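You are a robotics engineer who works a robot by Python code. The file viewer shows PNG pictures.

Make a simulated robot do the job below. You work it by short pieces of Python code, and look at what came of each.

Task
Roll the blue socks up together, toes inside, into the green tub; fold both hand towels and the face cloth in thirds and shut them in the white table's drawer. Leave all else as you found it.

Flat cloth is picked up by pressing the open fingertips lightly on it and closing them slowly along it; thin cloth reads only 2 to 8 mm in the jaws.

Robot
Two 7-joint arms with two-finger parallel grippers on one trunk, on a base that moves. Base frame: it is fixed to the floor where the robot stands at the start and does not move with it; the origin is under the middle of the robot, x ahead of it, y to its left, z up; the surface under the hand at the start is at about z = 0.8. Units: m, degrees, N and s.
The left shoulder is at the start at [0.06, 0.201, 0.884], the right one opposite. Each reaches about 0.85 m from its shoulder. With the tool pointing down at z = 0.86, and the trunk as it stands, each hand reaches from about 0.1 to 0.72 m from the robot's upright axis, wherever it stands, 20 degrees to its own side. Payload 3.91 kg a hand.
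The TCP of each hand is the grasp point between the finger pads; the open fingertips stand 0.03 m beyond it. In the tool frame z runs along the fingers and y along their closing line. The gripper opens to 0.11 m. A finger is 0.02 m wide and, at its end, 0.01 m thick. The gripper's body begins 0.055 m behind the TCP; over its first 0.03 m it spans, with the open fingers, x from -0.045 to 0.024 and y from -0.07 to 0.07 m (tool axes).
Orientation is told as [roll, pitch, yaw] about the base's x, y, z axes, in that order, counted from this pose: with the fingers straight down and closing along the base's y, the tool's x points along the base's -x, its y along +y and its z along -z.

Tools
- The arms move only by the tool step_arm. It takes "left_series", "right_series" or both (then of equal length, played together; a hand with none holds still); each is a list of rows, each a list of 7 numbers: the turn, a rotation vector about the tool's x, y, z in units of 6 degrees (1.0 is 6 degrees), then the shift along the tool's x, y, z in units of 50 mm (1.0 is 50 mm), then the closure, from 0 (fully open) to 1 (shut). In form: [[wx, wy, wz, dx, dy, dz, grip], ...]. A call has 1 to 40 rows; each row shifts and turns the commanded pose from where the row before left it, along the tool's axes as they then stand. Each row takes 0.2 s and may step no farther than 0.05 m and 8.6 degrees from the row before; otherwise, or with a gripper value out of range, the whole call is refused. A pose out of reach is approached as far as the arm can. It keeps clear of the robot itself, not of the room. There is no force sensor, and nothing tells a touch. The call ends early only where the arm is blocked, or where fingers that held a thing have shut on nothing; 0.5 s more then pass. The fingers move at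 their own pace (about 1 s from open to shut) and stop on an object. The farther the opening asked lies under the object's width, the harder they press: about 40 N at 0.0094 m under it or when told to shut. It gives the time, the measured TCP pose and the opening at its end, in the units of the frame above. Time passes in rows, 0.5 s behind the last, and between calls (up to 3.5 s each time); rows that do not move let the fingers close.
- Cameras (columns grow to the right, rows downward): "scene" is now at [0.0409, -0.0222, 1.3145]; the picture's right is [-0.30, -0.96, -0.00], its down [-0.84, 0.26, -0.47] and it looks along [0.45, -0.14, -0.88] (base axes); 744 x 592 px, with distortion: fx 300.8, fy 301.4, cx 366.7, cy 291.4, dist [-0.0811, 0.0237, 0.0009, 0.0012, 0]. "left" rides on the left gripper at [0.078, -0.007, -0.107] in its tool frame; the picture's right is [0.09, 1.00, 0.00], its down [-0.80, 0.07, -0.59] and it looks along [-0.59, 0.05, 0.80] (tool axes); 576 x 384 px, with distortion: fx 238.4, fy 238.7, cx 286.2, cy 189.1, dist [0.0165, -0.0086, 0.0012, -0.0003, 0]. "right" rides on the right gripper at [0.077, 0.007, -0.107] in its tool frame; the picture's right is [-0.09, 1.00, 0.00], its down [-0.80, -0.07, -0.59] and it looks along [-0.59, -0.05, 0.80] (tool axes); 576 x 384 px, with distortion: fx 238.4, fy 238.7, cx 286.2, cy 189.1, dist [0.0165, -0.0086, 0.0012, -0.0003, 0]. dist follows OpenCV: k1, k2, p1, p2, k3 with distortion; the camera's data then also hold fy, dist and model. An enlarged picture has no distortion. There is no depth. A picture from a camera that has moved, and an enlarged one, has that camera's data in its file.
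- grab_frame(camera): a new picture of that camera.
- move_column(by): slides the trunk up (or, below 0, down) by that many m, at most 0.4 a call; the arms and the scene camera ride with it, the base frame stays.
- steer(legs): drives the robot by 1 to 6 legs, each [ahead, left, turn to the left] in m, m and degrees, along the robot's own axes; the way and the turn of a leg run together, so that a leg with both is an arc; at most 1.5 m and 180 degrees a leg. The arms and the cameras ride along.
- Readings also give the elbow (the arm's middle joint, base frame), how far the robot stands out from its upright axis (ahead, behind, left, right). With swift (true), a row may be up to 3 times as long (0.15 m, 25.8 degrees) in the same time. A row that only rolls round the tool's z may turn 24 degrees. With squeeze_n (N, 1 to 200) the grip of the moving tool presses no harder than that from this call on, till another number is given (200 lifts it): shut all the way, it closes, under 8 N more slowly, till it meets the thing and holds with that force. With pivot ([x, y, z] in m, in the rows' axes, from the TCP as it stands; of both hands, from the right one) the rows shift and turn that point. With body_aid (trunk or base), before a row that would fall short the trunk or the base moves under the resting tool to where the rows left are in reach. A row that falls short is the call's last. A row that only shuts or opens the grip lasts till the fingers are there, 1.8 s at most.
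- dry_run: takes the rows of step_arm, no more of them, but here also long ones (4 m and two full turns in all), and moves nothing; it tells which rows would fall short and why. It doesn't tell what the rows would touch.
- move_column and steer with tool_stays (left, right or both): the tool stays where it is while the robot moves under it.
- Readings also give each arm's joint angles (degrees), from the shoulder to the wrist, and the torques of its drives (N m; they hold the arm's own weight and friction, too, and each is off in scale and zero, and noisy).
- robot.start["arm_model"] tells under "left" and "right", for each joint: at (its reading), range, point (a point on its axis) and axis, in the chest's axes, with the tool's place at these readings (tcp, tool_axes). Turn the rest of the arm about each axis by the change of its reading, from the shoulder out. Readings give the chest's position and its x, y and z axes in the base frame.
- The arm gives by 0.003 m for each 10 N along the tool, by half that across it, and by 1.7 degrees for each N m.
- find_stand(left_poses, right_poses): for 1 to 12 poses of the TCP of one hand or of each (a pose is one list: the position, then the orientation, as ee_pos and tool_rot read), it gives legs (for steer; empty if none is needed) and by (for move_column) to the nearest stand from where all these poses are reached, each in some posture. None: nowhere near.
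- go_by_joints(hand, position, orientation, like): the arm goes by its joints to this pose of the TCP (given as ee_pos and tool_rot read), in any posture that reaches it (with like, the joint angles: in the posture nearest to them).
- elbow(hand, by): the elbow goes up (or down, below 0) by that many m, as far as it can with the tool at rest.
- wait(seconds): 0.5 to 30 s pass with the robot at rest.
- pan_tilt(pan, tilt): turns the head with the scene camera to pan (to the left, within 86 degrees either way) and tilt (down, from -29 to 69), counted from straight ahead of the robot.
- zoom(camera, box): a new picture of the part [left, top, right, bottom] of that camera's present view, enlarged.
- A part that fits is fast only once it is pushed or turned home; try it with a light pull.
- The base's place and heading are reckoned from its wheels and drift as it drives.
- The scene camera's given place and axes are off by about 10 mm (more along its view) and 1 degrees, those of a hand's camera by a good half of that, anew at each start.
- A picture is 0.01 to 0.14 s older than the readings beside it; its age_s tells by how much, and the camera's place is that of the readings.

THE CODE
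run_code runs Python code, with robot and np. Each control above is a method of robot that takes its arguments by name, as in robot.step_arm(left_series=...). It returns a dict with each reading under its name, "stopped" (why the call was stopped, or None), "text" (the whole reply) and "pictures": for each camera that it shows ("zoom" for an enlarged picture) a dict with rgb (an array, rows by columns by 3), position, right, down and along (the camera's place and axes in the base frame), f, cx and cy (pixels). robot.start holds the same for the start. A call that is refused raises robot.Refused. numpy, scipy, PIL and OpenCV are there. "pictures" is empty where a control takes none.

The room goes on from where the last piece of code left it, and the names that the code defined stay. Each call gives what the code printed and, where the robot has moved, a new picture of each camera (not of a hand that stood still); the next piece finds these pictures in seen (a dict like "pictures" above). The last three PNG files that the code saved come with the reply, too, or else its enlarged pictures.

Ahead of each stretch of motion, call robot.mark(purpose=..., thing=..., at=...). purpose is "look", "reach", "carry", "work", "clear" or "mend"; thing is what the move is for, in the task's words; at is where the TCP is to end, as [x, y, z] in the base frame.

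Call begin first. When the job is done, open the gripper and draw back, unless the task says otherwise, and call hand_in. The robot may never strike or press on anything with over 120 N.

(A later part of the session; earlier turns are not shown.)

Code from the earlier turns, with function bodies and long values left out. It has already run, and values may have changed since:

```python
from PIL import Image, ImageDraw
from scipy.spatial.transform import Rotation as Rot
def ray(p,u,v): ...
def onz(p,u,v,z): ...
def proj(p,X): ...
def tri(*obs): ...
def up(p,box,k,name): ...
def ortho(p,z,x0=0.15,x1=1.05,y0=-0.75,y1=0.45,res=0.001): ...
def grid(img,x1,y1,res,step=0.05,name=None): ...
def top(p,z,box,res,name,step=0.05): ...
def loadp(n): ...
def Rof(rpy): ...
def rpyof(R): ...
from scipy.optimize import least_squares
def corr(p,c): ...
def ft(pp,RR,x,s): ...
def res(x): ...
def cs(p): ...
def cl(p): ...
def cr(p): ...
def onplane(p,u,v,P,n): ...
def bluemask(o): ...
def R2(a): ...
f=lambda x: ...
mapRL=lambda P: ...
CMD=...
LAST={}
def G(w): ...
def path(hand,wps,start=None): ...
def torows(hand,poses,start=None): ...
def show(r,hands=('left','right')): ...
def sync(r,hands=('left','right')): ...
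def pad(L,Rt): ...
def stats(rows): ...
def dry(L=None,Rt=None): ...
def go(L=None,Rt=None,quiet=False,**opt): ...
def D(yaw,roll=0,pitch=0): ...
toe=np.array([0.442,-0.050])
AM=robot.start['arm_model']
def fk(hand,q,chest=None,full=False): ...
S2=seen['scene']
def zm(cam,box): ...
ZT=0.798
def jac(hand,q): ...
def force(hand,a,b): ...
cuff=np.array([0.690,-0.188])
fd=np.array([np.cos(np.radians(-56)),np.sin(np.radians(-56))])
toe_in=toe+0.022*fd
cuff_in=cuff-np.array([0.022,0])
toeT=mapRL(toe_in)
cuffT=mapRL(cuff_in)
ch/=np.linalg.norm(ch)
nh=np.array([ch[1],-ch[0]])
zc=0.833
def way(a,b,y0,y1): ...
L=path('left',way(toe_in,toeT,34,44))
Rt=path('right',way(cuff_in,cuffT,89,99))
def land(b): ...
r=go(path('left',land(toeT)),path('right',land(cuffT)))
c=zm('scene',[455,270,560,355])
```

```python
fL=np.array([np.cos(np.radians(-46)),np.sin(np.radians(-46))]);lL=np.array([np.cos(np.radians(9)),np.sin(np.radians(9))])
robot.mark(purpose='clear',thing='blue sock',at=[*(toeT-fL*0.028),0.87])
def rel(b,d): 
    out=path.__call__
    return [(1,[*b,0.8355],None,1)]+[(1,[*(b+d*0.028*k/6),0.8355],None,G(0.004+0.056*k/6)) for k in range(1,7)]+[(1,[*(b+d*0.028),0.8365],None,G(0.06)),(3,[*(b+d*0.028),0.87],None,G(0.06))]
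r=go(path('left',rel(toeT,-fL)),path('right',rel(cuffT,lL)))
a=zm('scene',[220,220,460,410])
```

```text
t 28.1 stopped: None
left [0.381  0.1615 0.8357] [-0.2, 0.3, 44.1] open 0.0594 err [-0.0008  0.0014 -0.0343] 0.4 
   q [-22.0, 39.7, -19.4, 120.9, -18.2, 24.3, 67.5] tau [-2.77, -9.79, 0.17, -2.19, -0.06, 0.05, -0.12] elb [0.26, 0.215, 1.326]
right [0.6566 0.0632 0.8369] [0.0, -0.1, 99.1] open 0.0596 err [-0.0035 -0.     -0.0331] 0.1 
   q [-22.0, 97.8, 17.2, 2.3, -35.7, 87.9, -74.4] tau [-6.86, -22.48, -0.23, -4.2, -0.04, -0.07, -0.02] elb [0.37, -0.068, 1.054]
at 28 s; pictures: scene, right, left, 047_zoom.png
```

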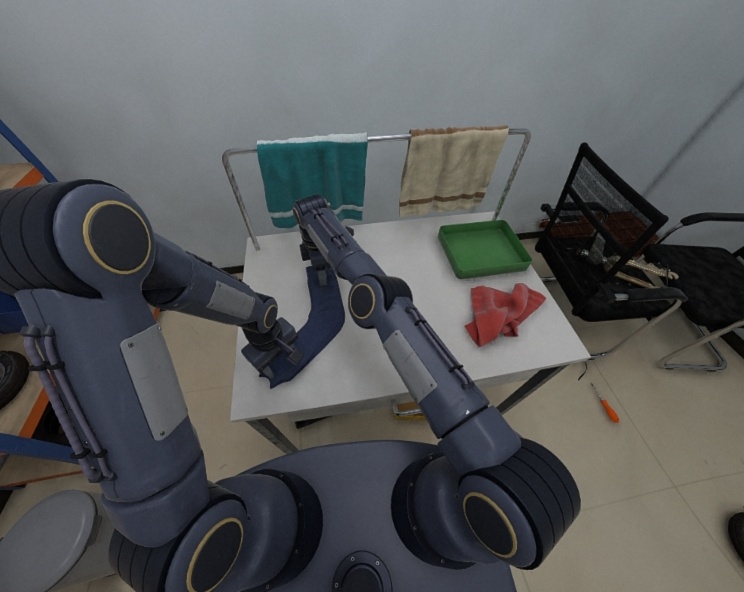

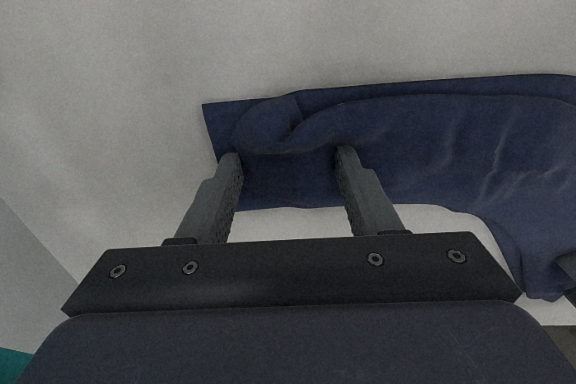

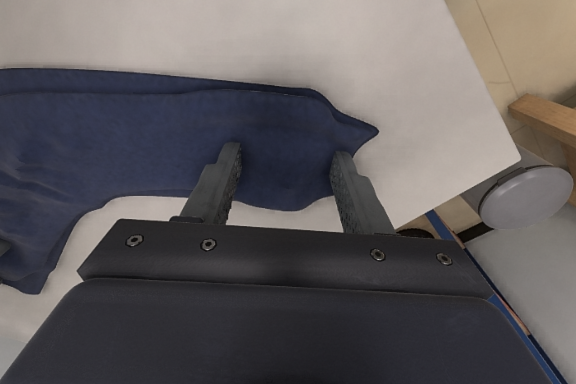

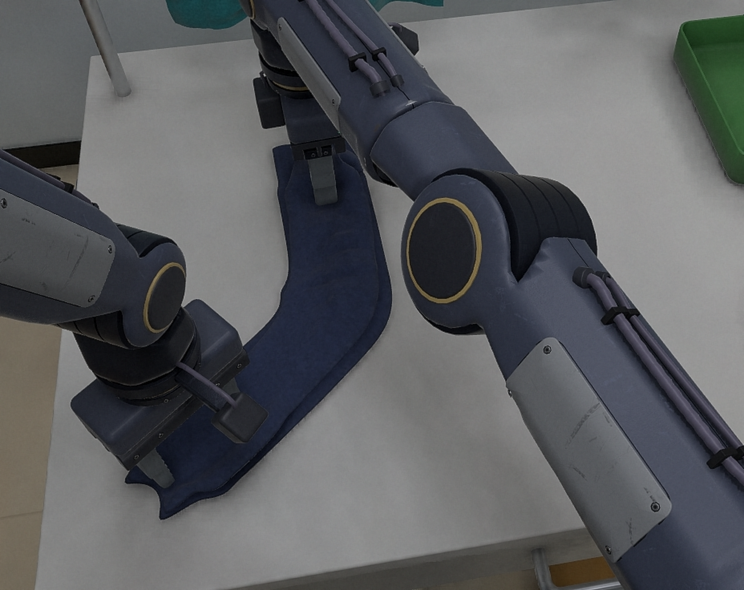

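```python
print(r['text'][-400:])
sync(r);CMD['left'][2]=CMD['right'][2]=G(0.06)
_go=go
def go(L=None,Rt=None,quiet=False,check=True,**opt):
    L,Rt=pad(L,Rt);n=len(L or Rt)
    if check and n<=40:
        kw={}
        if L: kw['left_series']=torows('left',L)
        if Rt: kw['right_series']=torows('right',Rt)
        t=robot.dry_run(**kw)['text']
        if 'every row is in reach' not in t: raise RuntimeError(t)
    r=_go(L,Rt,quiet=quiet,**opt)
    for h,a in(('left',L),('right',Rt)):
        if a and np.linalg.norm(np.array(r[h+'_ee_pos'])-CMD[h][0])>0.012: print(r['text']);raise RuntimeError('off')
    return r
def straight(hand,az,tilt,z,elb_az=None,y=None,q0=(20,60,-60,100)):
    u=np.array([np.cos(np.radians(az))*np.cos(np.radians(tilt)),np.sin(np.radians(az))*np.cos(np.radians(tilt)),-np.sin(np.radians(tilt))])
    def f(q):
        p,R=fk(hand,[*q,0,0,0]);return np.r_[R[:,2]-u,(p[2]-z)*3,(p[1]-y)*3]
    rg=np.array(AM[hand]['range'])[:4]
    s=least_squares(f,q0,bounds=(rg[:,0]+3,rg[:,1]-3));return s.x,s.cost
for az,tilt,z,y in[(-35,0,1.2,0.1),(-45,0,1.2,0.1),(-45,0,1.2,0.05),(-35,0,1.25,0.1),(-45,20,1.1,0.1),(-45,-10,1.25,0.1),(-25,0,1.2,0.2),(-50,0,1.2,0.08)]:
    for q0 in[(20,60,-60,100),(60,30,60,100),(-20,20,-60,100)]:
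        q,c=straight('left',az,tilt,z,y=y,q0=q0)
        if c<1e-6:
            p,R,pts=fk('left',[*q,0,0,0],full=True);print(az,tilt,q.round(1),p.round(3),'elb',pts[3].round(3),'ytilt',np.degrees(np.arctan2(R[2,1],R[2,0])).round(1))
print(onz(cs(S2),165,307,0),onz(cs(S2),125,467,0))
```

```text
eft joints allow a turn about the tool's z of: [280.0, -180.0]
right joints allow a turn about the tool's z of: [240.0, -90.0]
trunk travel left (down, up): [-0.498, 0.092]
robot x, y, heading: [0.0023, 0.0021, 0.1]
stands out: [0.72, 0.29, 0.29, 0.29]
chest position: [0.0026, 0.0006, 1.0536]
chest axes: [[1.0, 0.0, -0.0025], [0.0, 1.0, -0.0006], [0.0025, 0.0006, 1.0]]
head pan, tilt: [-5.0, 52.0]
-35 0 [29.3 52.8 63.7 76.1] [0.72 0.1  1.2 ] elb [0.296 0.396 1.2  ] ytilt -116.5
-35 0 [29.3 52.8 63.7 76.1] [0.72 0.1  1.2 ] elb [0.296 0.396 1.2  ] ytilt -116.5
-45 0 [ 52.   47.6  82.9 103.2] [0.581 0.1   1.2  ] elb [0.215 0.465 1.2  ] ytilt -116.4
-45 0 [34.5 51.4 71.4 89.4] [0.645 0.05  1.2  ] elb [0.279 0.415 1.2  ] ytilt -115.7
-35 0 [-30.4 -42.    4.8 143.3] [0.29 0.1  1.25] elb [-0.134  0.397  1.25 ] ytilt -166.6
-35 0 [30.4 42.  62.7 81.7] [0.68 0.1  1.25] elb [0.256 0.396 1.25 ] ytilt -126.0
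-35 0 [30.4 42.  62.7 81.7] [0.68 0.1  1.25] elb [0.256 0.396 1.25 ] ytilt -126.0
-45 20 [-61.8 -30.1 -42.2 148.9] [0.325 0.1   1.1  ] elb [-0.019  0.443  1.277] ytilt -139.3
-45 20 [ 62.   30.   79.1 122.9] [0.484 0.1   1.1  ] elb [0.141 0.443 1.277] ytilt -127.0
-45 20 [-61.8 -30.1 -42.2 148.9] [0.325 0.1   1.1  ] elb [-0.019  0.443  1.277] ytilt -139.3
-45 -10 [47.  56.  87.9 94.7] [0.613 0.1   1.25 ] elb [0.252 0.46  1.16 ] ytilt -109.6
-25 0 [-35.3 -51.2 -22.  147.8] [0.315 0.2   1.2  ] elb [-0.154  0.418  1.2  ] ytilt -144.4
-25 0 [35.3 51.2 63.  72.2] [0.745 0.2   1.2  ] elb [0.276 0.418 1.2  ] ytilt -117.1
-25 0 [-35.3 -51.2 -22.  147.8] [0.315 0.2   1.2  ] elb [-0.154  0.418  1.2  ] ytilt -144.4
-50 0 [ 57.   46.7  88.9 111.4] [0.528 0.08  1.2  ] elb [0.195 0.476 1.2  ] ytilt -117.7
[1.184  1.1162 0.    ] [0.3097 1.039  0.    ]
at 28 s; pictures: none, as the robot has not moved
```

```python
tp=np.array([0.381,0.163])
robot.mark(purpose='reach',thing='toes of both blue socks',at=[*tp,0.835])
L=path('left',[(2,[0.381,0.163,0.87],None,None),(8,[0.38,0.36,1.02],D(20),G(0.06))])
Rt=path('right',[(2,[0.648,0.060,0.865],None,None),(4,[0.55,0.07,0.895],D(78),None),(6,[*tp,0.858],D(44),None)])
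r=go(L,Rt)
a=zm('scene',[220,220,460,410])
```

```text
t 30.9 stopped: None
left [0.379  0.3589 1.0208] [0.3, -0.2, 20.2] open 0.0594 err [-0.001  -0.0011  0.0008] 0.4 
   q [-2.9, 7.2, -19.8, 105.8, -19.3, 62.6, 11.7] tau [-1.97, -6.01, 1.68, -5.11, -0.12, -0.16, -0.1] elb [0.102, 0.314, 1.369]
right [0.3794 0.1635 0.856 ] [-0.5, 0.1, 43.9] open 0.0596 err [-0.0016  0.0005 -0.002 ] 0.5 
   q [-42.6, 64.4, 7.4, 84.0, -27.4, 50.4, 23.8] tau [-3.87, -16.93, 2.41, -3.41, 0.1, -0.02, -0.11] elb [0.284, -0.058, 1.262]
at 31 s; pictures: scene, right, left, 051_zoom.png
```

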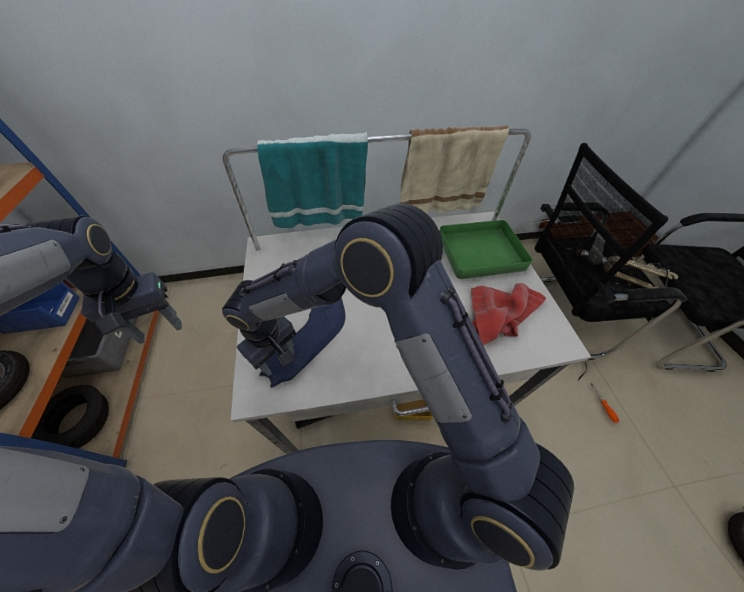

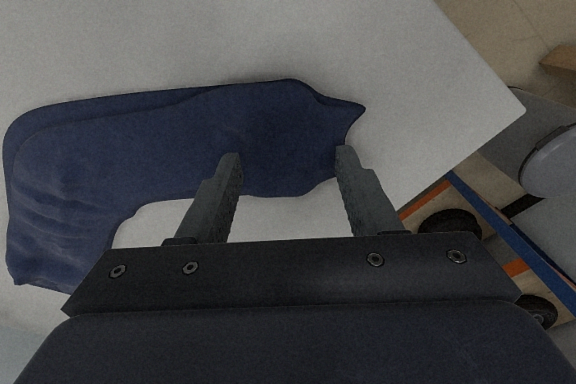

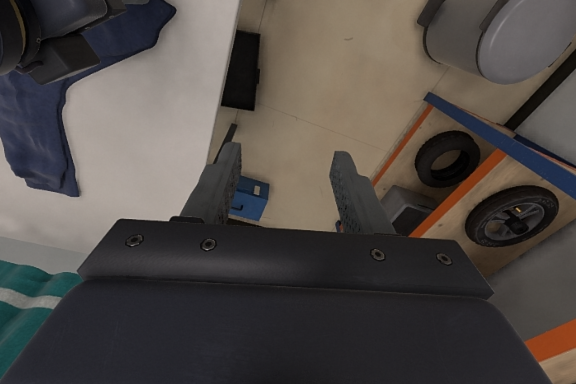

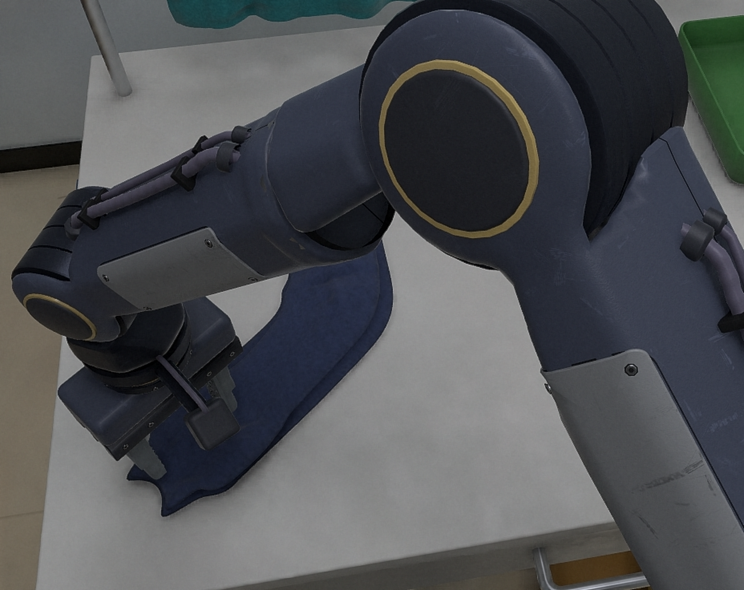

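```python
im=top(cr(seen['right']),ZT+0.006,(0.3,0.5,0.05,0.25),0.0003,None,step=0.02)
d=ImageDraw.Draw(im)
for s in(-1,0,1):
    P=tp+s*0.035*fL;u,v=(0.25-P[1])/0.0003,(0.5-P[0])/0.0003;d.ellipse([u-4,v-4,u+4,v+4],fill='red')
im2=top(cl(seen['left']),ZT+0.006,(0.3,0.75,-0.05,0.25),0.000675,None,step=0.05)
def bright(a,g=0.6): return (255*(np.array(a)/255.)**g).astype(np.uint8)
Image.fromarray(bright(np.hstack([np.array(im)[:666],np.array(im2)[:666]]))).save('a.png')
```

```text
at 31 s; pictures: a.png
```

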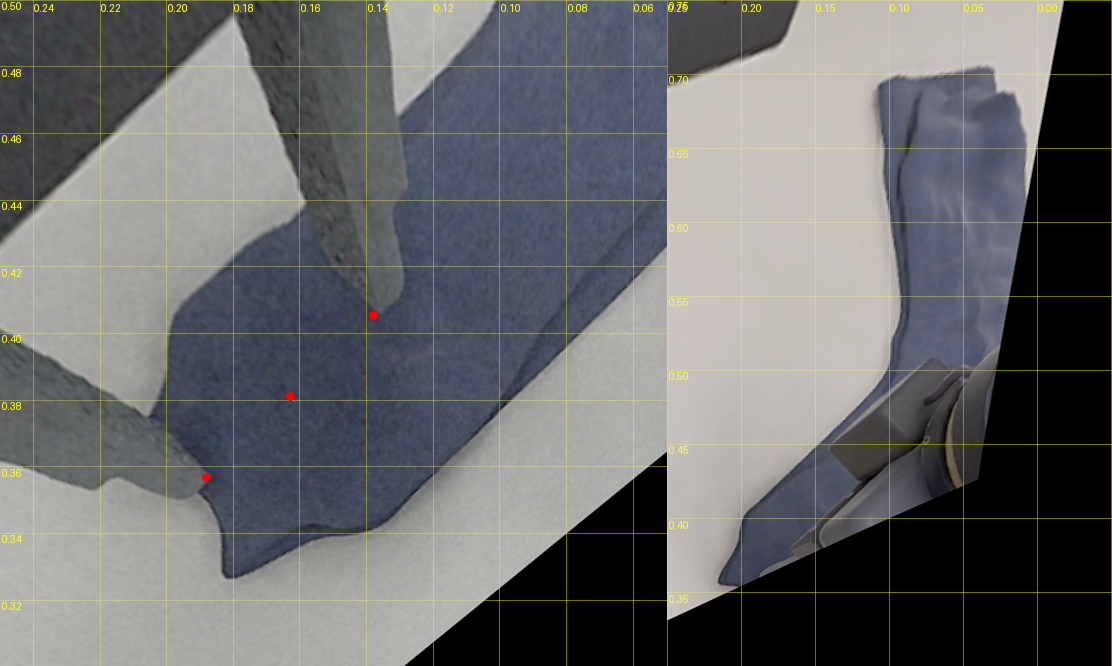

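```python
tp=np.array([0.389,0.153])
before=dict(LAST)
robot.mark(purpose='reach',thing='toes of both blue socks',at=[*tp,0.833])
r=go(None,path('right',[(2,[*tp,0.843],None,None),(3,[*tp,0.8325],None,None)]),quiet=True)
print(r['right_ee_pos'],force('right',before,r))
robot.mark(purpose='work',thing='toes of both blue socks',at=[*(tp+fL*0.012),0.90])
r=go(None,path('right',[(8,[*(tp+fL*0.012),0.833],None,1.0),(1,None,None,1.0),(5,[*(tp+fL*0.03),0.90],None,1.0)]))
a=zm('scene',[220,280,380,410]);b=zm('right',[160,60,420,240]);c=zm('left',[0,0,240,200])
```

```text
[0.3884, 0.1536, 0.8342] [-0.8 -1.4 10. ]
t 35.6 stopped: None
right [0.4086 0.1315 0.899 ] [-0.1, -0.2, 44.0] open 0.0053 err [-0.0012  0.0001 -0.001 ] 0.2 
   q [-38.3, 58.0, 8.1, 84.4, -26.4, 55.1, 17.9] tau [-4.47, -16.61, 2.38, -3.79, 0.06, 0.16, -0.12] elb [0.285, -0.096, 1.283]
at 36 s; pictures: scene, right, 057_zoom.png, 058_zoom.png, 059_zoom.png
```

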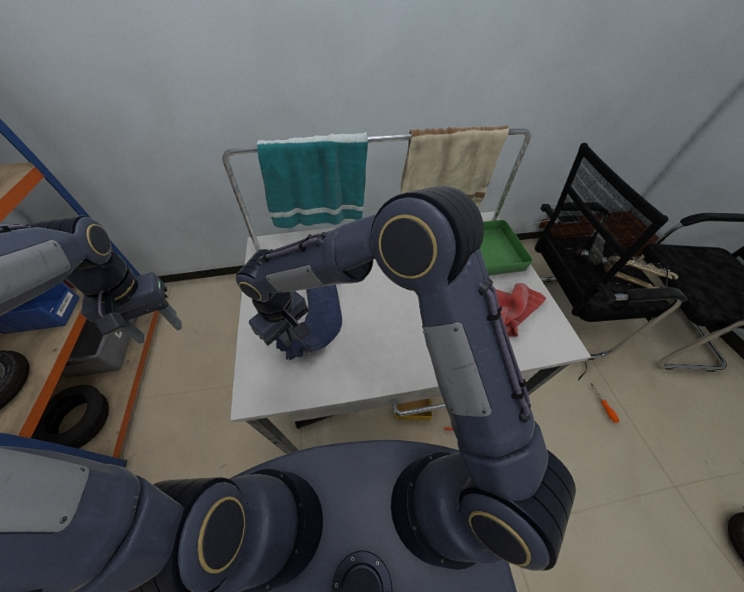

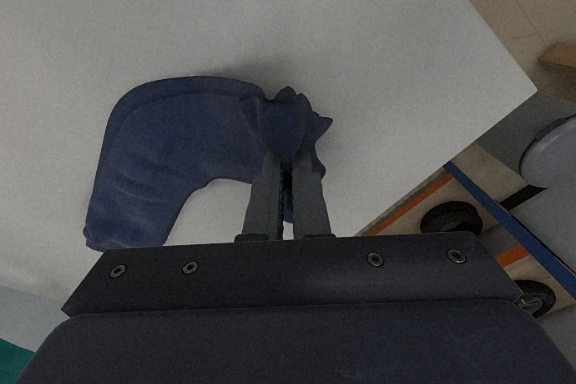

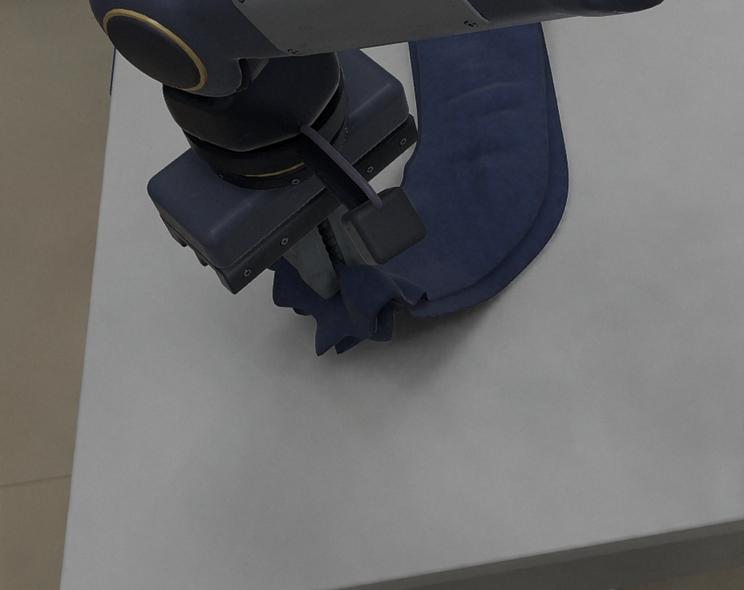

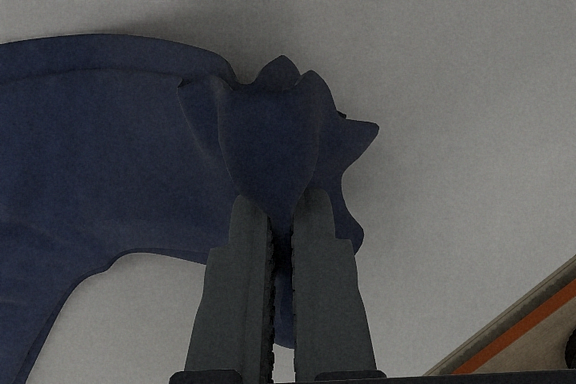

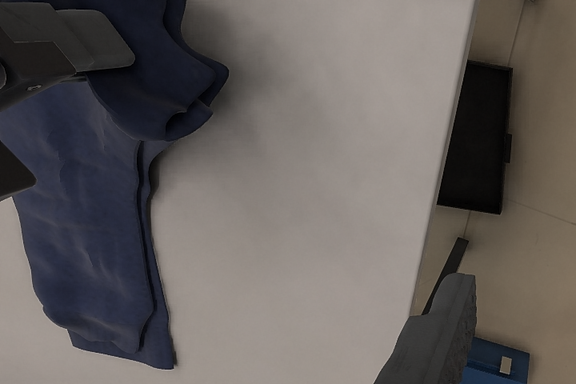

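```python
AZ=-53
qs,c=straight('left',AZ,0,1.18,y=0.08,q0=(57,47,89,111));pW,RW,pts=fk('left',[*qs,0,0,0],full=True)
yt=np.degrees(np.arctan2(RW[2,1],RW[2,0]));print(qs,c,pW,pts[3],yt)
u=RW[:,2];side=np.array([-u[1],u[0],0])   # side: azimuth +37, where the long part hangs
def Raxis(a,deg): return Rot.from_rotvec(np.array(a)/np.linalg.norm(a)*np.radians(deg)).as_matrix()
Rh=Raxis(u,20)@D(AZ+180);print(Rh)
tipH=pW+u*0.014+np.array([0,0,0.018]);pH=tipH-0.03*Rh[:,2]
pS=pH+u*0.10;print(pH,pS)
Rt=path('right',[(5,[0.47,0.07,1.05],D(55),1),(5,[0.52,0.03,1.17],Raxis(u,8)@D(85),1),(7,pS,Rh,1)])
r=dry(None,Rt+path('right',[(5,pH,Rh,1)],start=Rt[-1]))
```

```text
[ 62.3159  49.6707  92.5324 118.1068] 1.3349378656994497e-11 [0.4912 0.08   1.18  ] [0.1801 0.4928 1.18  ] -115.1495243848908
[[ 0.6018 -0.7505  0.2731]
 [-0.7986 -0.5655  0.2058]
 [-0.     -0.342  -0.9397]]
[0.4915 0.0626 1.2262] [ 0.5517 -0.0172  1.2262]
R (22, np.float64(0.0376), np.float64(6.23))
every row is in reach
at 36 s; pictures: scene
```

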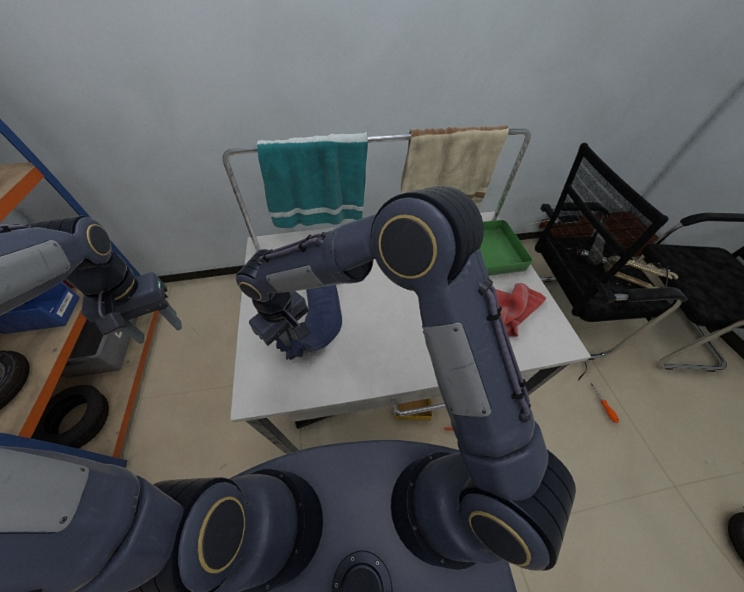

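```python
robot.mark(purpose='carry',thing='blue socks',at=pS.tolist())
r=go(None,Rt)
def gj(hand,q,pose=None):
    p,R=pose or fk(hand,q)
    r=robot.go_by_joints(hand=hand,position=[float(v) for v in p],orientation=[float(v) for v in rpyof(R)],like=[float(v) for v in q])
    CMD[hand][0],CMD[hand][1]=p,R;show(r,[hand]);return r
robot.mark(purpose='reach',thing='toes of the blue socks',at=pW.tolist())
r=gj('left',[*qs,145,0,160])
print(r['text'])
```

```text
t 40.2 stopped: None
right [ 0.5488 -0.0164  1.226 ] [-20.4, 0.2, 127.1] open 0.005 err [-0.0029  0.0008 -0.0002] 0.5 
   q [-16.8, 36.1, 29.4, 53.4, -33.1, 86.1, -89.9] tau [-4.53, -14.43, 2.99, -4.71, -0.08, -0.49, -0.18] elb [0.251, -0.241, 1.33]
t 44.5 stopped: None
left [0.4916 0.0797 1.1805] [-90.5, -80.3, 37.4] open 0.0594 err [0.0001 0.0002 0.0002] 0.2 
   q [62.7, 50.0, 93.0, 118.3, 148.6, -0.2, 156.1] tau [-2.9, -10.29, 5.48, -3.43, 0.06, 0.79, -0.08] elb [0.179, 0.492, 1.18]
time_s: 44.5
left_ee_pos: [0.4916, 0.0797, 1.1805]
left_tool_rot: [-90.5, -80.3, 37.4]
left_opening: 0.0594
left_joint angles: [62.7, 50.0, 93.0, 118.3, 148.6, -0.2, 156.1]
left_joint torques: [-2.9, -10.29, 5.48, -3.43, 0.06, 0.79, -0.08]
left_elbow: [0.179, 0.492, 1.18]
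right_ee_pos: [0.5489, -0.0166, 1.2255]
right_tool_rot: [-20.4, 0.3, 127.0]
right_opening: 0.005
right_joint angles: [-16.8, 36.0, 29.4, 53.7, -33.1, 85.9, -89.8]
right_joint torques: [-5.08, -14.3, 2.9, -4.78, 0.01, -0.41, -0.14]
right_elbow: [0.25, -0.241, 1.331]
trunk travel left (down, up): [-0.498, 0.092]
robot x, y, heading: [0.0023, 0.0021, 0.1]
stands out: [0.59, 0.29, 0.57, 0.32]
chest position: [0.0021, 0.0008, 1.054]
chest axes: [[1.0, 0.0, -0.002], [0.0, 1.0, -0.0007], [0.002, 0.0007, 1.0]]
head pan, tilt: [-5.0, 52.0]
at 44 s; pictures: scene, right, left
```

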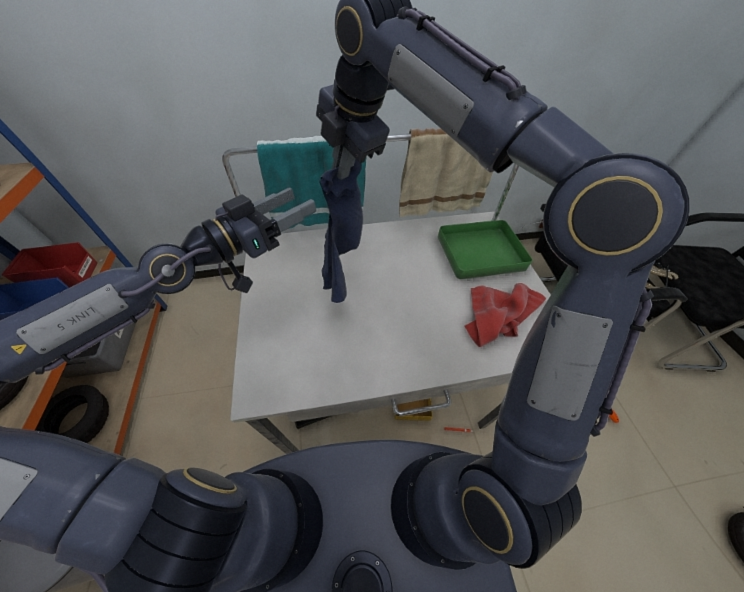

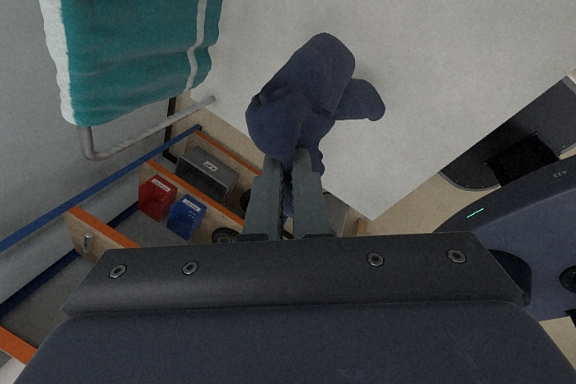

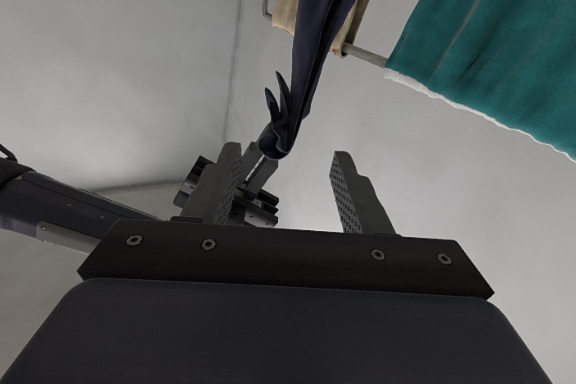

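```python
def sv(z,name,g=0.6,pts=None,col='red'):
    im=Image.fromarray(bright(z['rgb'],g))
    if pts is not None:
        d=ImageDraw.Draw(im)
        for uu,vv in proj(z,pts): d.ellipse([uu-3,vv-3,uu+3,vv+3],fill=col)
    im.save(name)
a=zm('scene',[245,150,445,310]);b=zm('left',[170,0,440,180]);c=zm('right',[170,20,440,230])
tipS=np.array(r['right_ee_pos'])+0.03*Rof(r['right_tool_rot'])[:,2]
pts=[tipS+u*k*0.02+np.array([0,0,-0.018]) for k in range(-3,4)]
sv(a,'a.png',pts=pts);sv(b,'b.png',pts=pts);sv(c,'c.png',pts=pts)
```

```text
at 44 s; pictures: a.png, b.png, c.png
```

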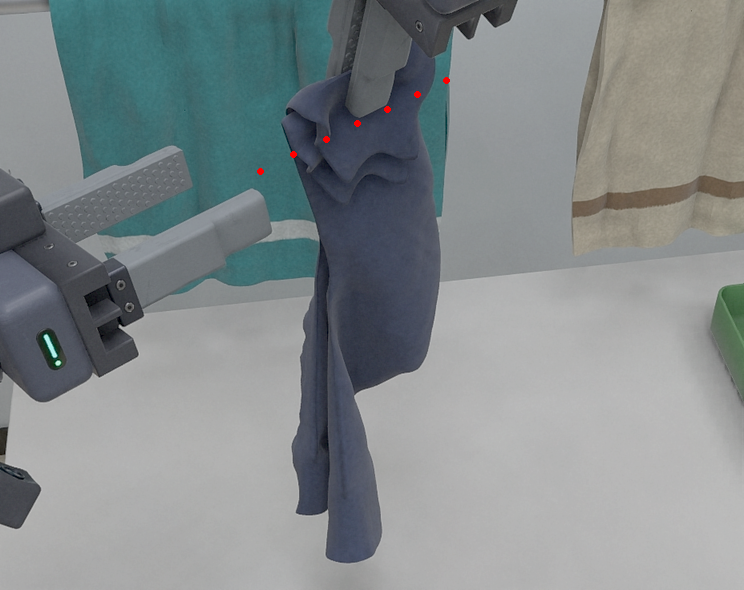

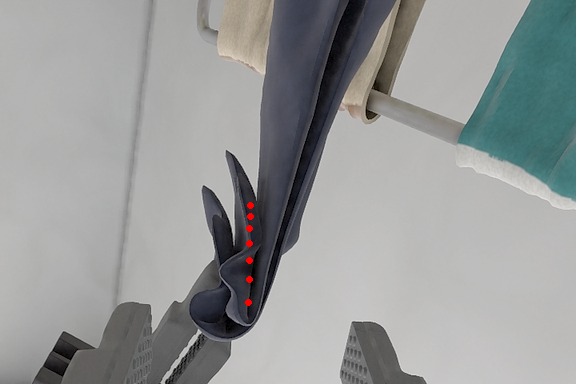

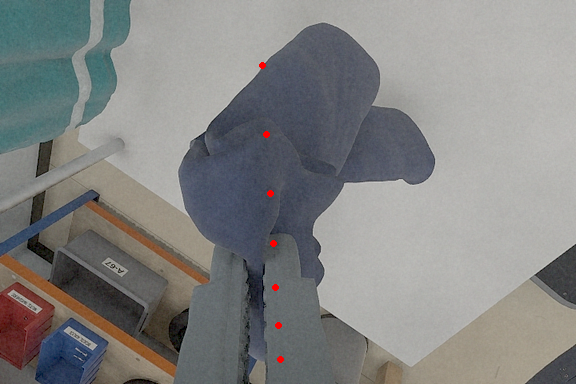

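```python
pW=np.array(r['left_ee_pos'])
tipH=pW+u*0.006+np.array([0,0,0.019])+side*0.001;pH=tipH-0.03*Rh[:,2]
robot.mark(purpose='carry',thing='toes of the blue socks',at=pH.tolist())
r=go(None,path('right',[(6,pH+u*0.015,Rh,1),(3,pH,Rh,1)]))
a=zm('scene',[215,150,415,310]);b=zm('left',[150,0,450,230]);c=zm('right',[150,20,450,250])
sv(a,'a.png');sv(b,'b.png');sv(c,'c.png')
```

```text
t 46.6 stopped: None
right [0.4852 0.0704 1.2269] [-20.4, 0.3, 127.0] open 0.005 err [-0.0026  0.0011 -0.0008] 0.5 
   q [-27.6, 35.9, 29.4, 59.3, -34.4, 84.5, -76.2] tau [-4.35, -12.96, 2.68, -5.38, -0.13, -0.32, -0.13] elb [0.236, -0.209, 1.343]
at 47 s; pictures: scene, right, a.png, b.png, c.png
```

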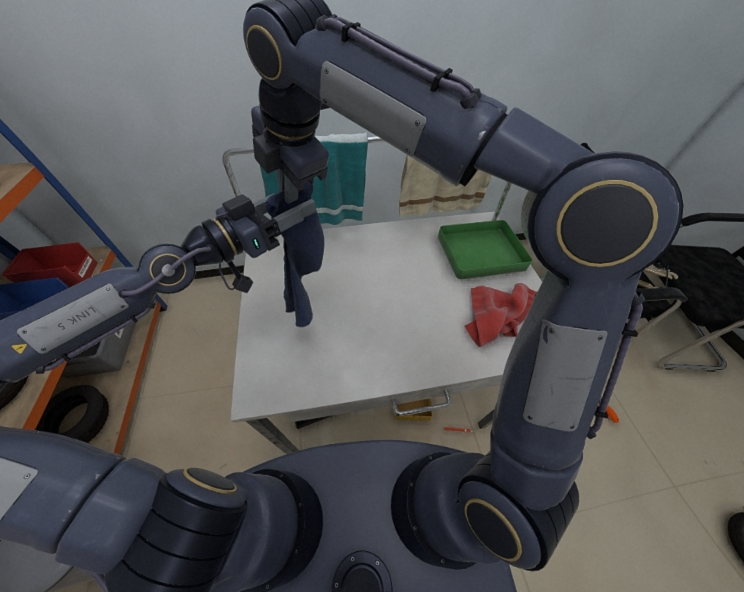

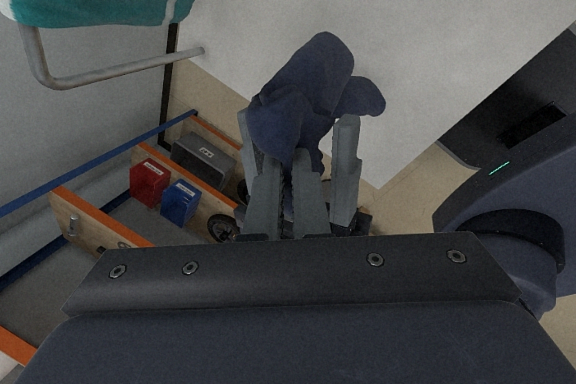

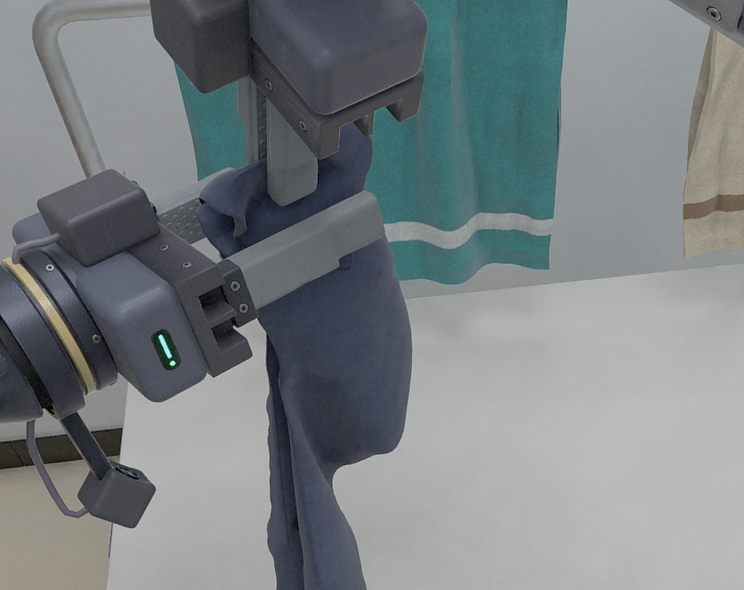

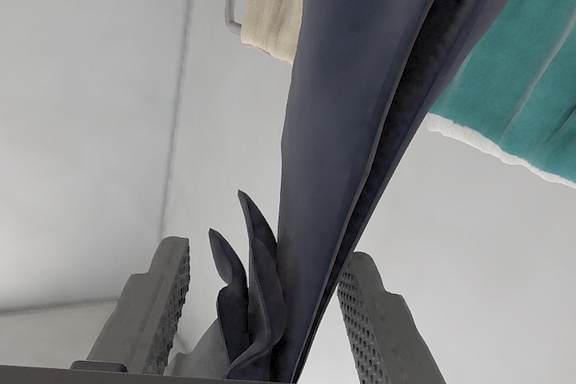

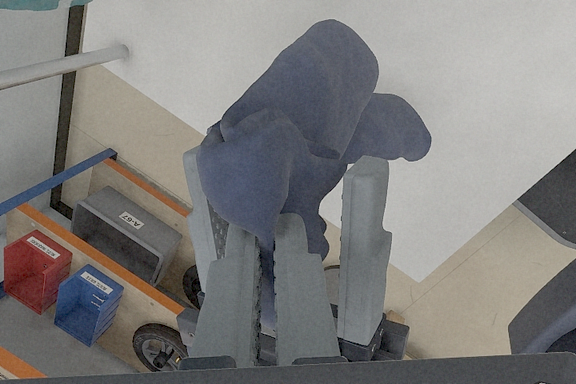

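```python
robot.mark(purpose='work',thing='toes of the blue socks',at=pW.tolist())
r=robot.step_arm(left_series=[[0,0,0,0,0,0,0.7],[0,0,0,0,0,0,1.0]]);CMD['left'][2]=1.0;show(r,['left'])
pU=pH-Rh[:,2]*0.075+u*0.025
robot.mark(purpose='clear',thing='blue socks',at=pU.tolist())
r=go(None,path('right',[(2,pH-Rh[:,2]*0.002,Rh,G(0.035)),(3,pH-Rh[:,2]*0.05,Rh,G(0.06)),(3,pU,Rh,G(0.09))]))
a=zm('scene',[215,150,415,310]);b=zm('left',[150,0,450,230]);c=zm('right',[150,20,450,250])
sv(a,'a.png');sv(b,'b.png');sv(c,'c.png')
```

```text
t 52.8 stopped: None
left [0.4915 0.08   1.1802] [-88.6, -80.2, 35.5] open 0.0084 err [-0.      0.0005 -0.0001] 0.2 
   q [62.8, 49.6, 93.0, 118.2, 148.7, -0.4, 156.3] tau [-1.81, -10.51, 5.62, -3.97, 0.02, 1.14, -0.09] elb [0.178, 0.492, 1.182]
t 55.3 stopped: None
right [0.4796 0.0354 1.2978] [-20.0, 0.4, 126.8] open 0.0899 err [-0.0028  0.0015 -0.0004] 0.4 
   q [-29.9, 34.9, 29.2, 45.9, -34.3, 97.6, -82.0] tau [-4.7, -12.13, 1.92, -4.48, -0.12, -0.34, -0.05] elb [0.228, -0.206, 1.348]
at 55 s; pictures: scene, right, left, a.png, b.png, c.png
```

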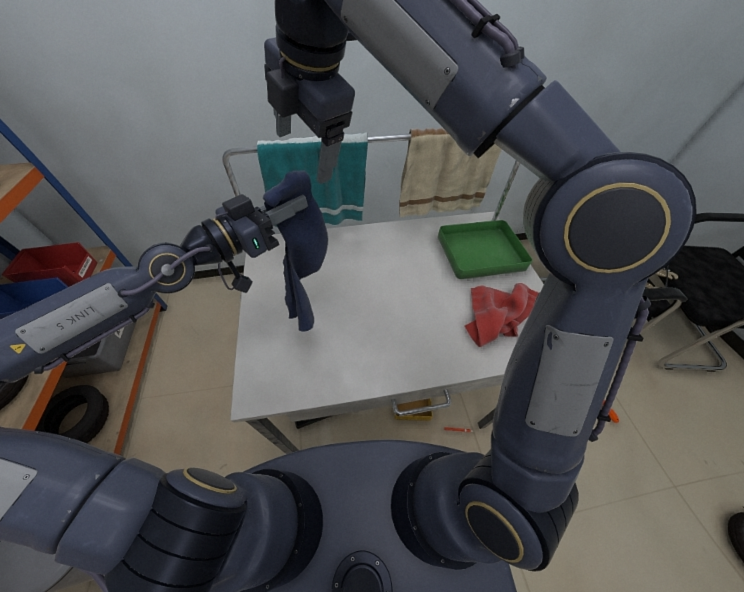

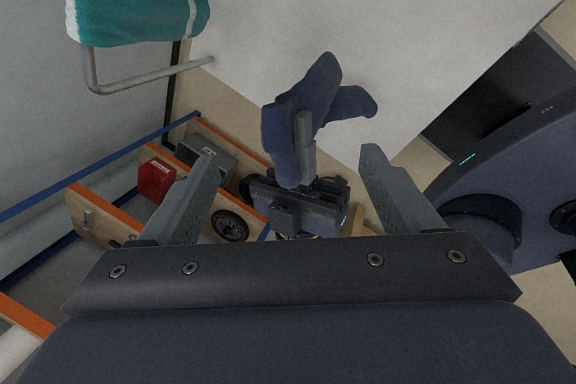

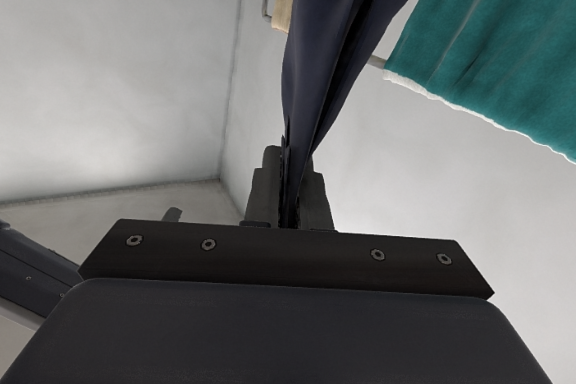

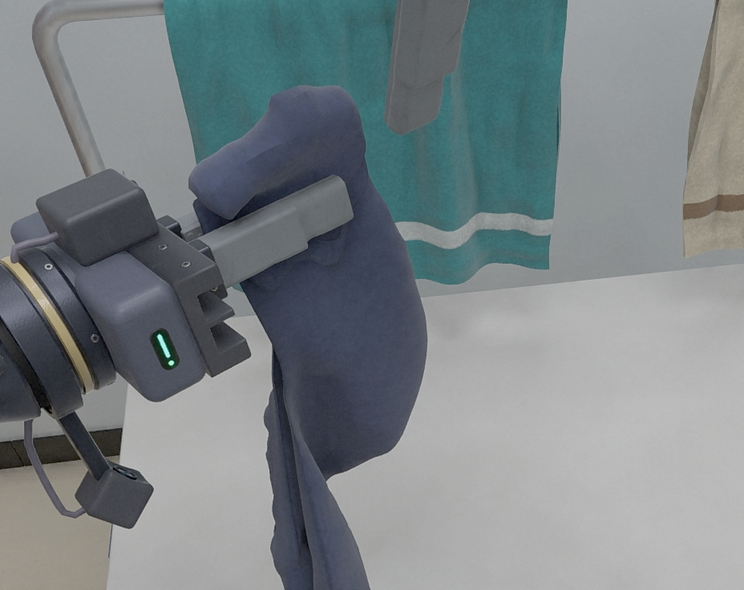

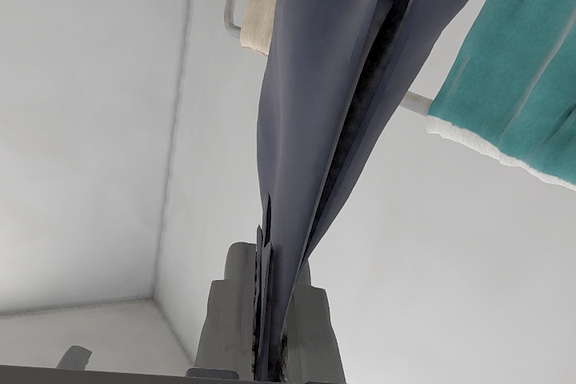

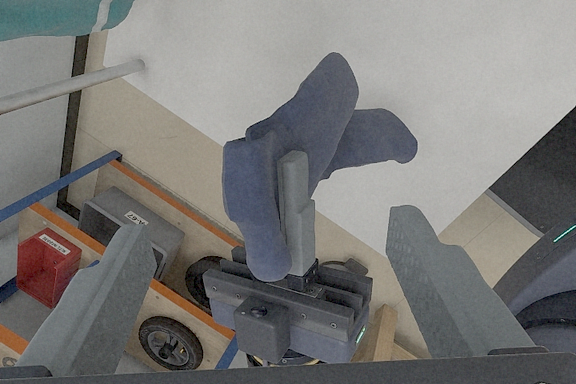

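```python
for tot in(320,480,620):
    n=int(np.ceil(tot/20));t=robot.dry_run(left_series=[[0,0,tot/n/6,0,0,0,1]]*n)['text'];print(tot,t)
```

```text
320 every row is in reach
480 every row is in reach
620 every row is in reach
at 57 s; pictures: scene
```

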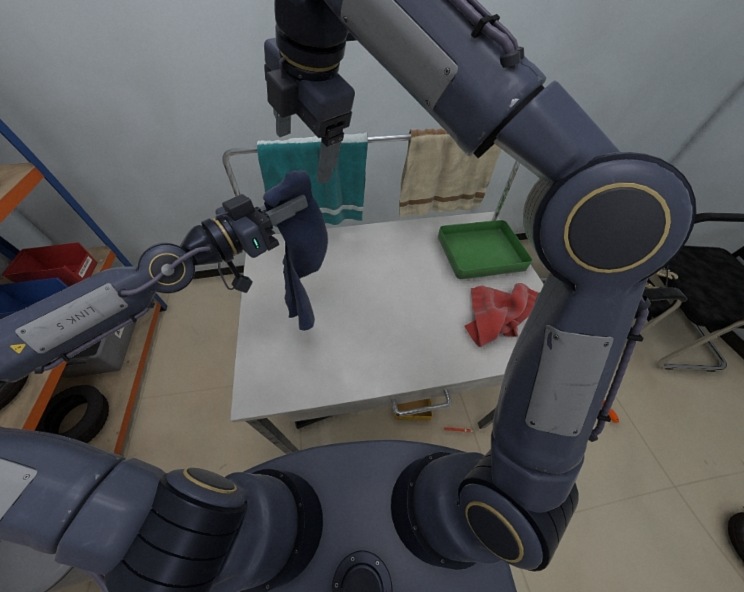

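```python
robot.mark(purpose='work',thing='blue socks (rolling them up)',at=pW.tolist())
SPUN=0
def spin(tot,per=15):
    global SPUN
    n=int(np.ceil(abs(tot)/per));r=robot.step_arm(left_series=[[0,0,tot/n/6,0,0,0,1]]*n)
    CMD['left'][1]=CMD['left'][1]@Raxis([0,0,1],tot);SPUN+=tot;show(r,['left']);return r
def look3():
    a=zm('scene',[215,150,415,310]);b=zm('left',[150,40,450,260]);c=zm('right',[170,30,420,220])
    sv(a,'a.png');sv(b,'b.png');sv(c,'c.png');return a,b,c
r=spin(180);a,b,c=look3()
```

```text
t 59.7 stopped: None
left [0.4914 0.0804 1.1806] [90.1, 80.2, -142.8] open 0.0078 err [-0.0001  0.0009  0.0003] 0.1 
   q [62.9, 49.6, 93.0, 118.4, 46.9, -0.1, 78.1] tau [-2.79, -10.25, 6.09, -2.91, -0.17, 0.27, -0.24] elb [0.177, 0.492, 1.181]
at 60 s; pictures: scene, left, a.png, b.png, c.png
```

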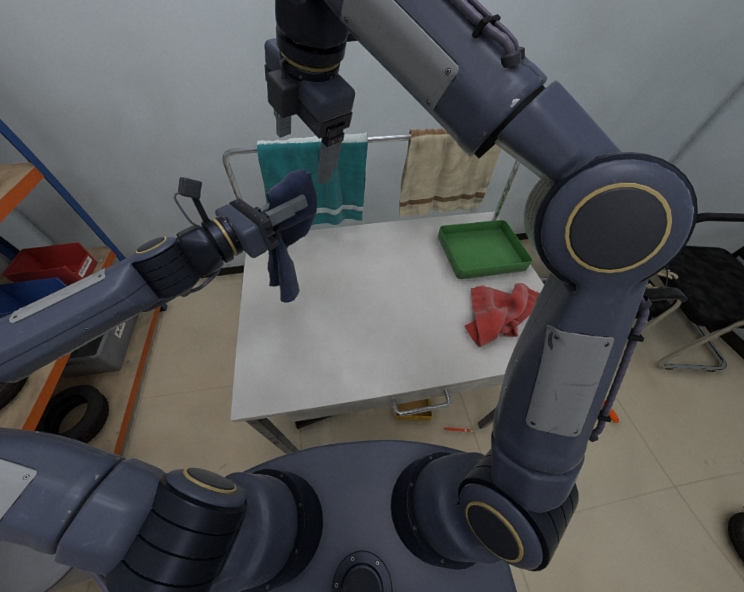

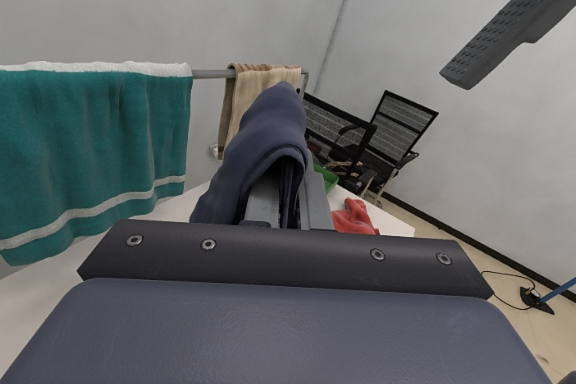

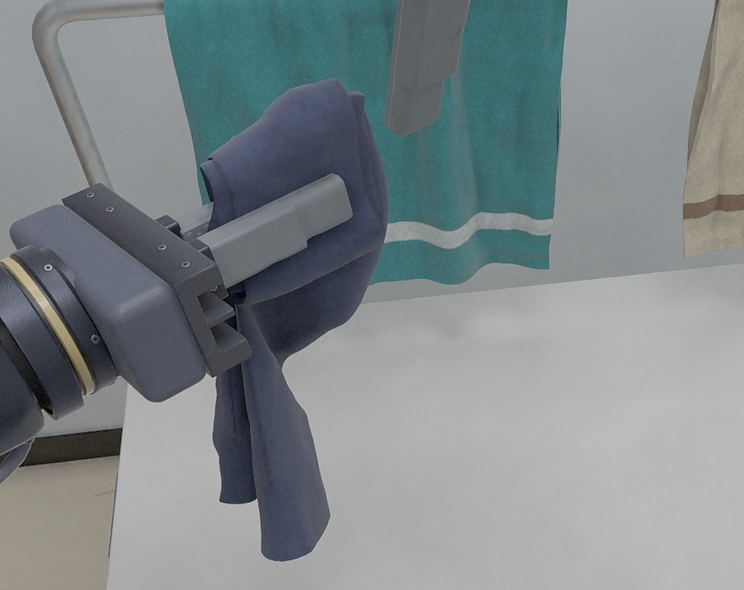

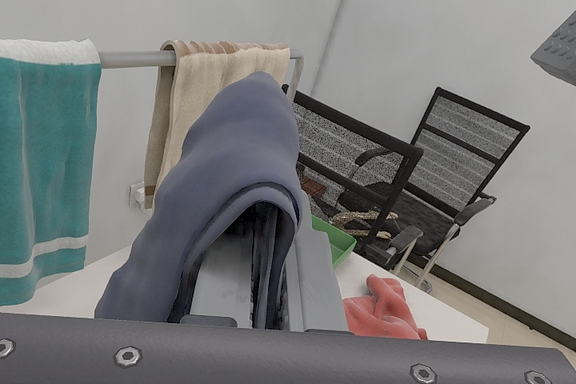

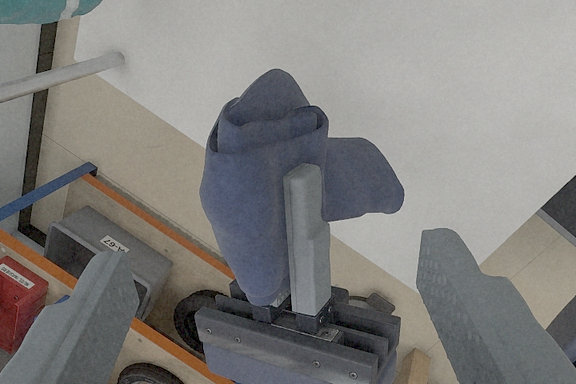

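```python
SIDE1=cl(seen['left']);SIDE1z=b
def straight2(hand,P,tilt,q0):
    def f(q):
        p,R=fk(hand,[*q,0,0,0]);return np.r_[(p-P)*3,R[2,2]+np.sin(np.radians(tilt))]
    s=least_squares(f,q0);return s.x,s.cost
for tilt in(0,8,15,22):
    for z in (1.18,1.16):
        q,c=straight2('left',np.array([0.4914,0.08,z]),tilt,qs);p,R,pts=fk('left',[*q,0,0,0],full=True)
        print(tilt,z,q.round(1),c,'az',np.degrees(np.arctan2(R[1,2],R[0,2])).round(1),pts[3],'yt',np.degrees(np.arctan2(R[2,1],R[2,0])).round(1))
```

```text
0 1.18 [ 62.4  49.8  92.5 118.1] 4.0281881041244865e-24 az -53.0 [0.1801 0.4927 1.18  ] yt -115.0
0 1.16 [ 62.3  53.5  90.9 119. ] 4.467726561758557e-22 az -53.9 [0.1869 0.4978 1.16  ] yt -111.0
8 1.18 [ 62.8  35.5  89.9 118.1] 5.394084514540301e-17 az -48.2 [0.1501 0.4616 1.2519] yt -126.6
8 1.16 [ 62.1  39.8  88.1 119. ] 3.896332181188577e-17 az -49.9 [0.1617 0.4717 1.2319] yt -122.0
15 1.18 [ 61.7  20.9  85.8 118.1] 1.9217607018986412e-20 az -41.6 [0.1176 0.4112 1.3137] yt -139.4
15 1.16 [ 60.4  26.2  84.  119. ] 2.730478899101432e-22 az -44.4 [0.1344 0.4291 1.2937] yt -133.8
22 1.18 [-35.3   2.4 -15.1 118.1] 9.244845953139662e-19 az -28.9 [0.0718 0.3117 1.3736] yt -160.3
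22 1.16 [ 45.9   9.2  66.6 119. ] 4.343142103945731e-19 az -34.9 [0.0983 0.3543 1.3536] yt -150.4
at 60 s; pictures: none, as the robot has not moved
```

```python
q15,c=straight2('left',np.array([0.4914,0.08,1.16]),15,qs)
r=gj('left',[*q15,-15,0,10]);a,b,c=look3()
```

```text
t 64.6 stopped: None
left [0.4922 0.08   1.1596] [-67.8, -46.8, 29.3] open 0.0078 err [ 0.0008 -0.     -0.0004] 0.3 
   q [60.9, 26.0, 84.5, 119.1, -14.6, -0.1, 9.6] tau [-2.43, -8.05, 4.14, -4.98, -0.13, -1.17, -0.22] elb [0.132, 0.427, 1.294]
at 65 s; pictures: scene, left, a.png, b.png, c.png
```

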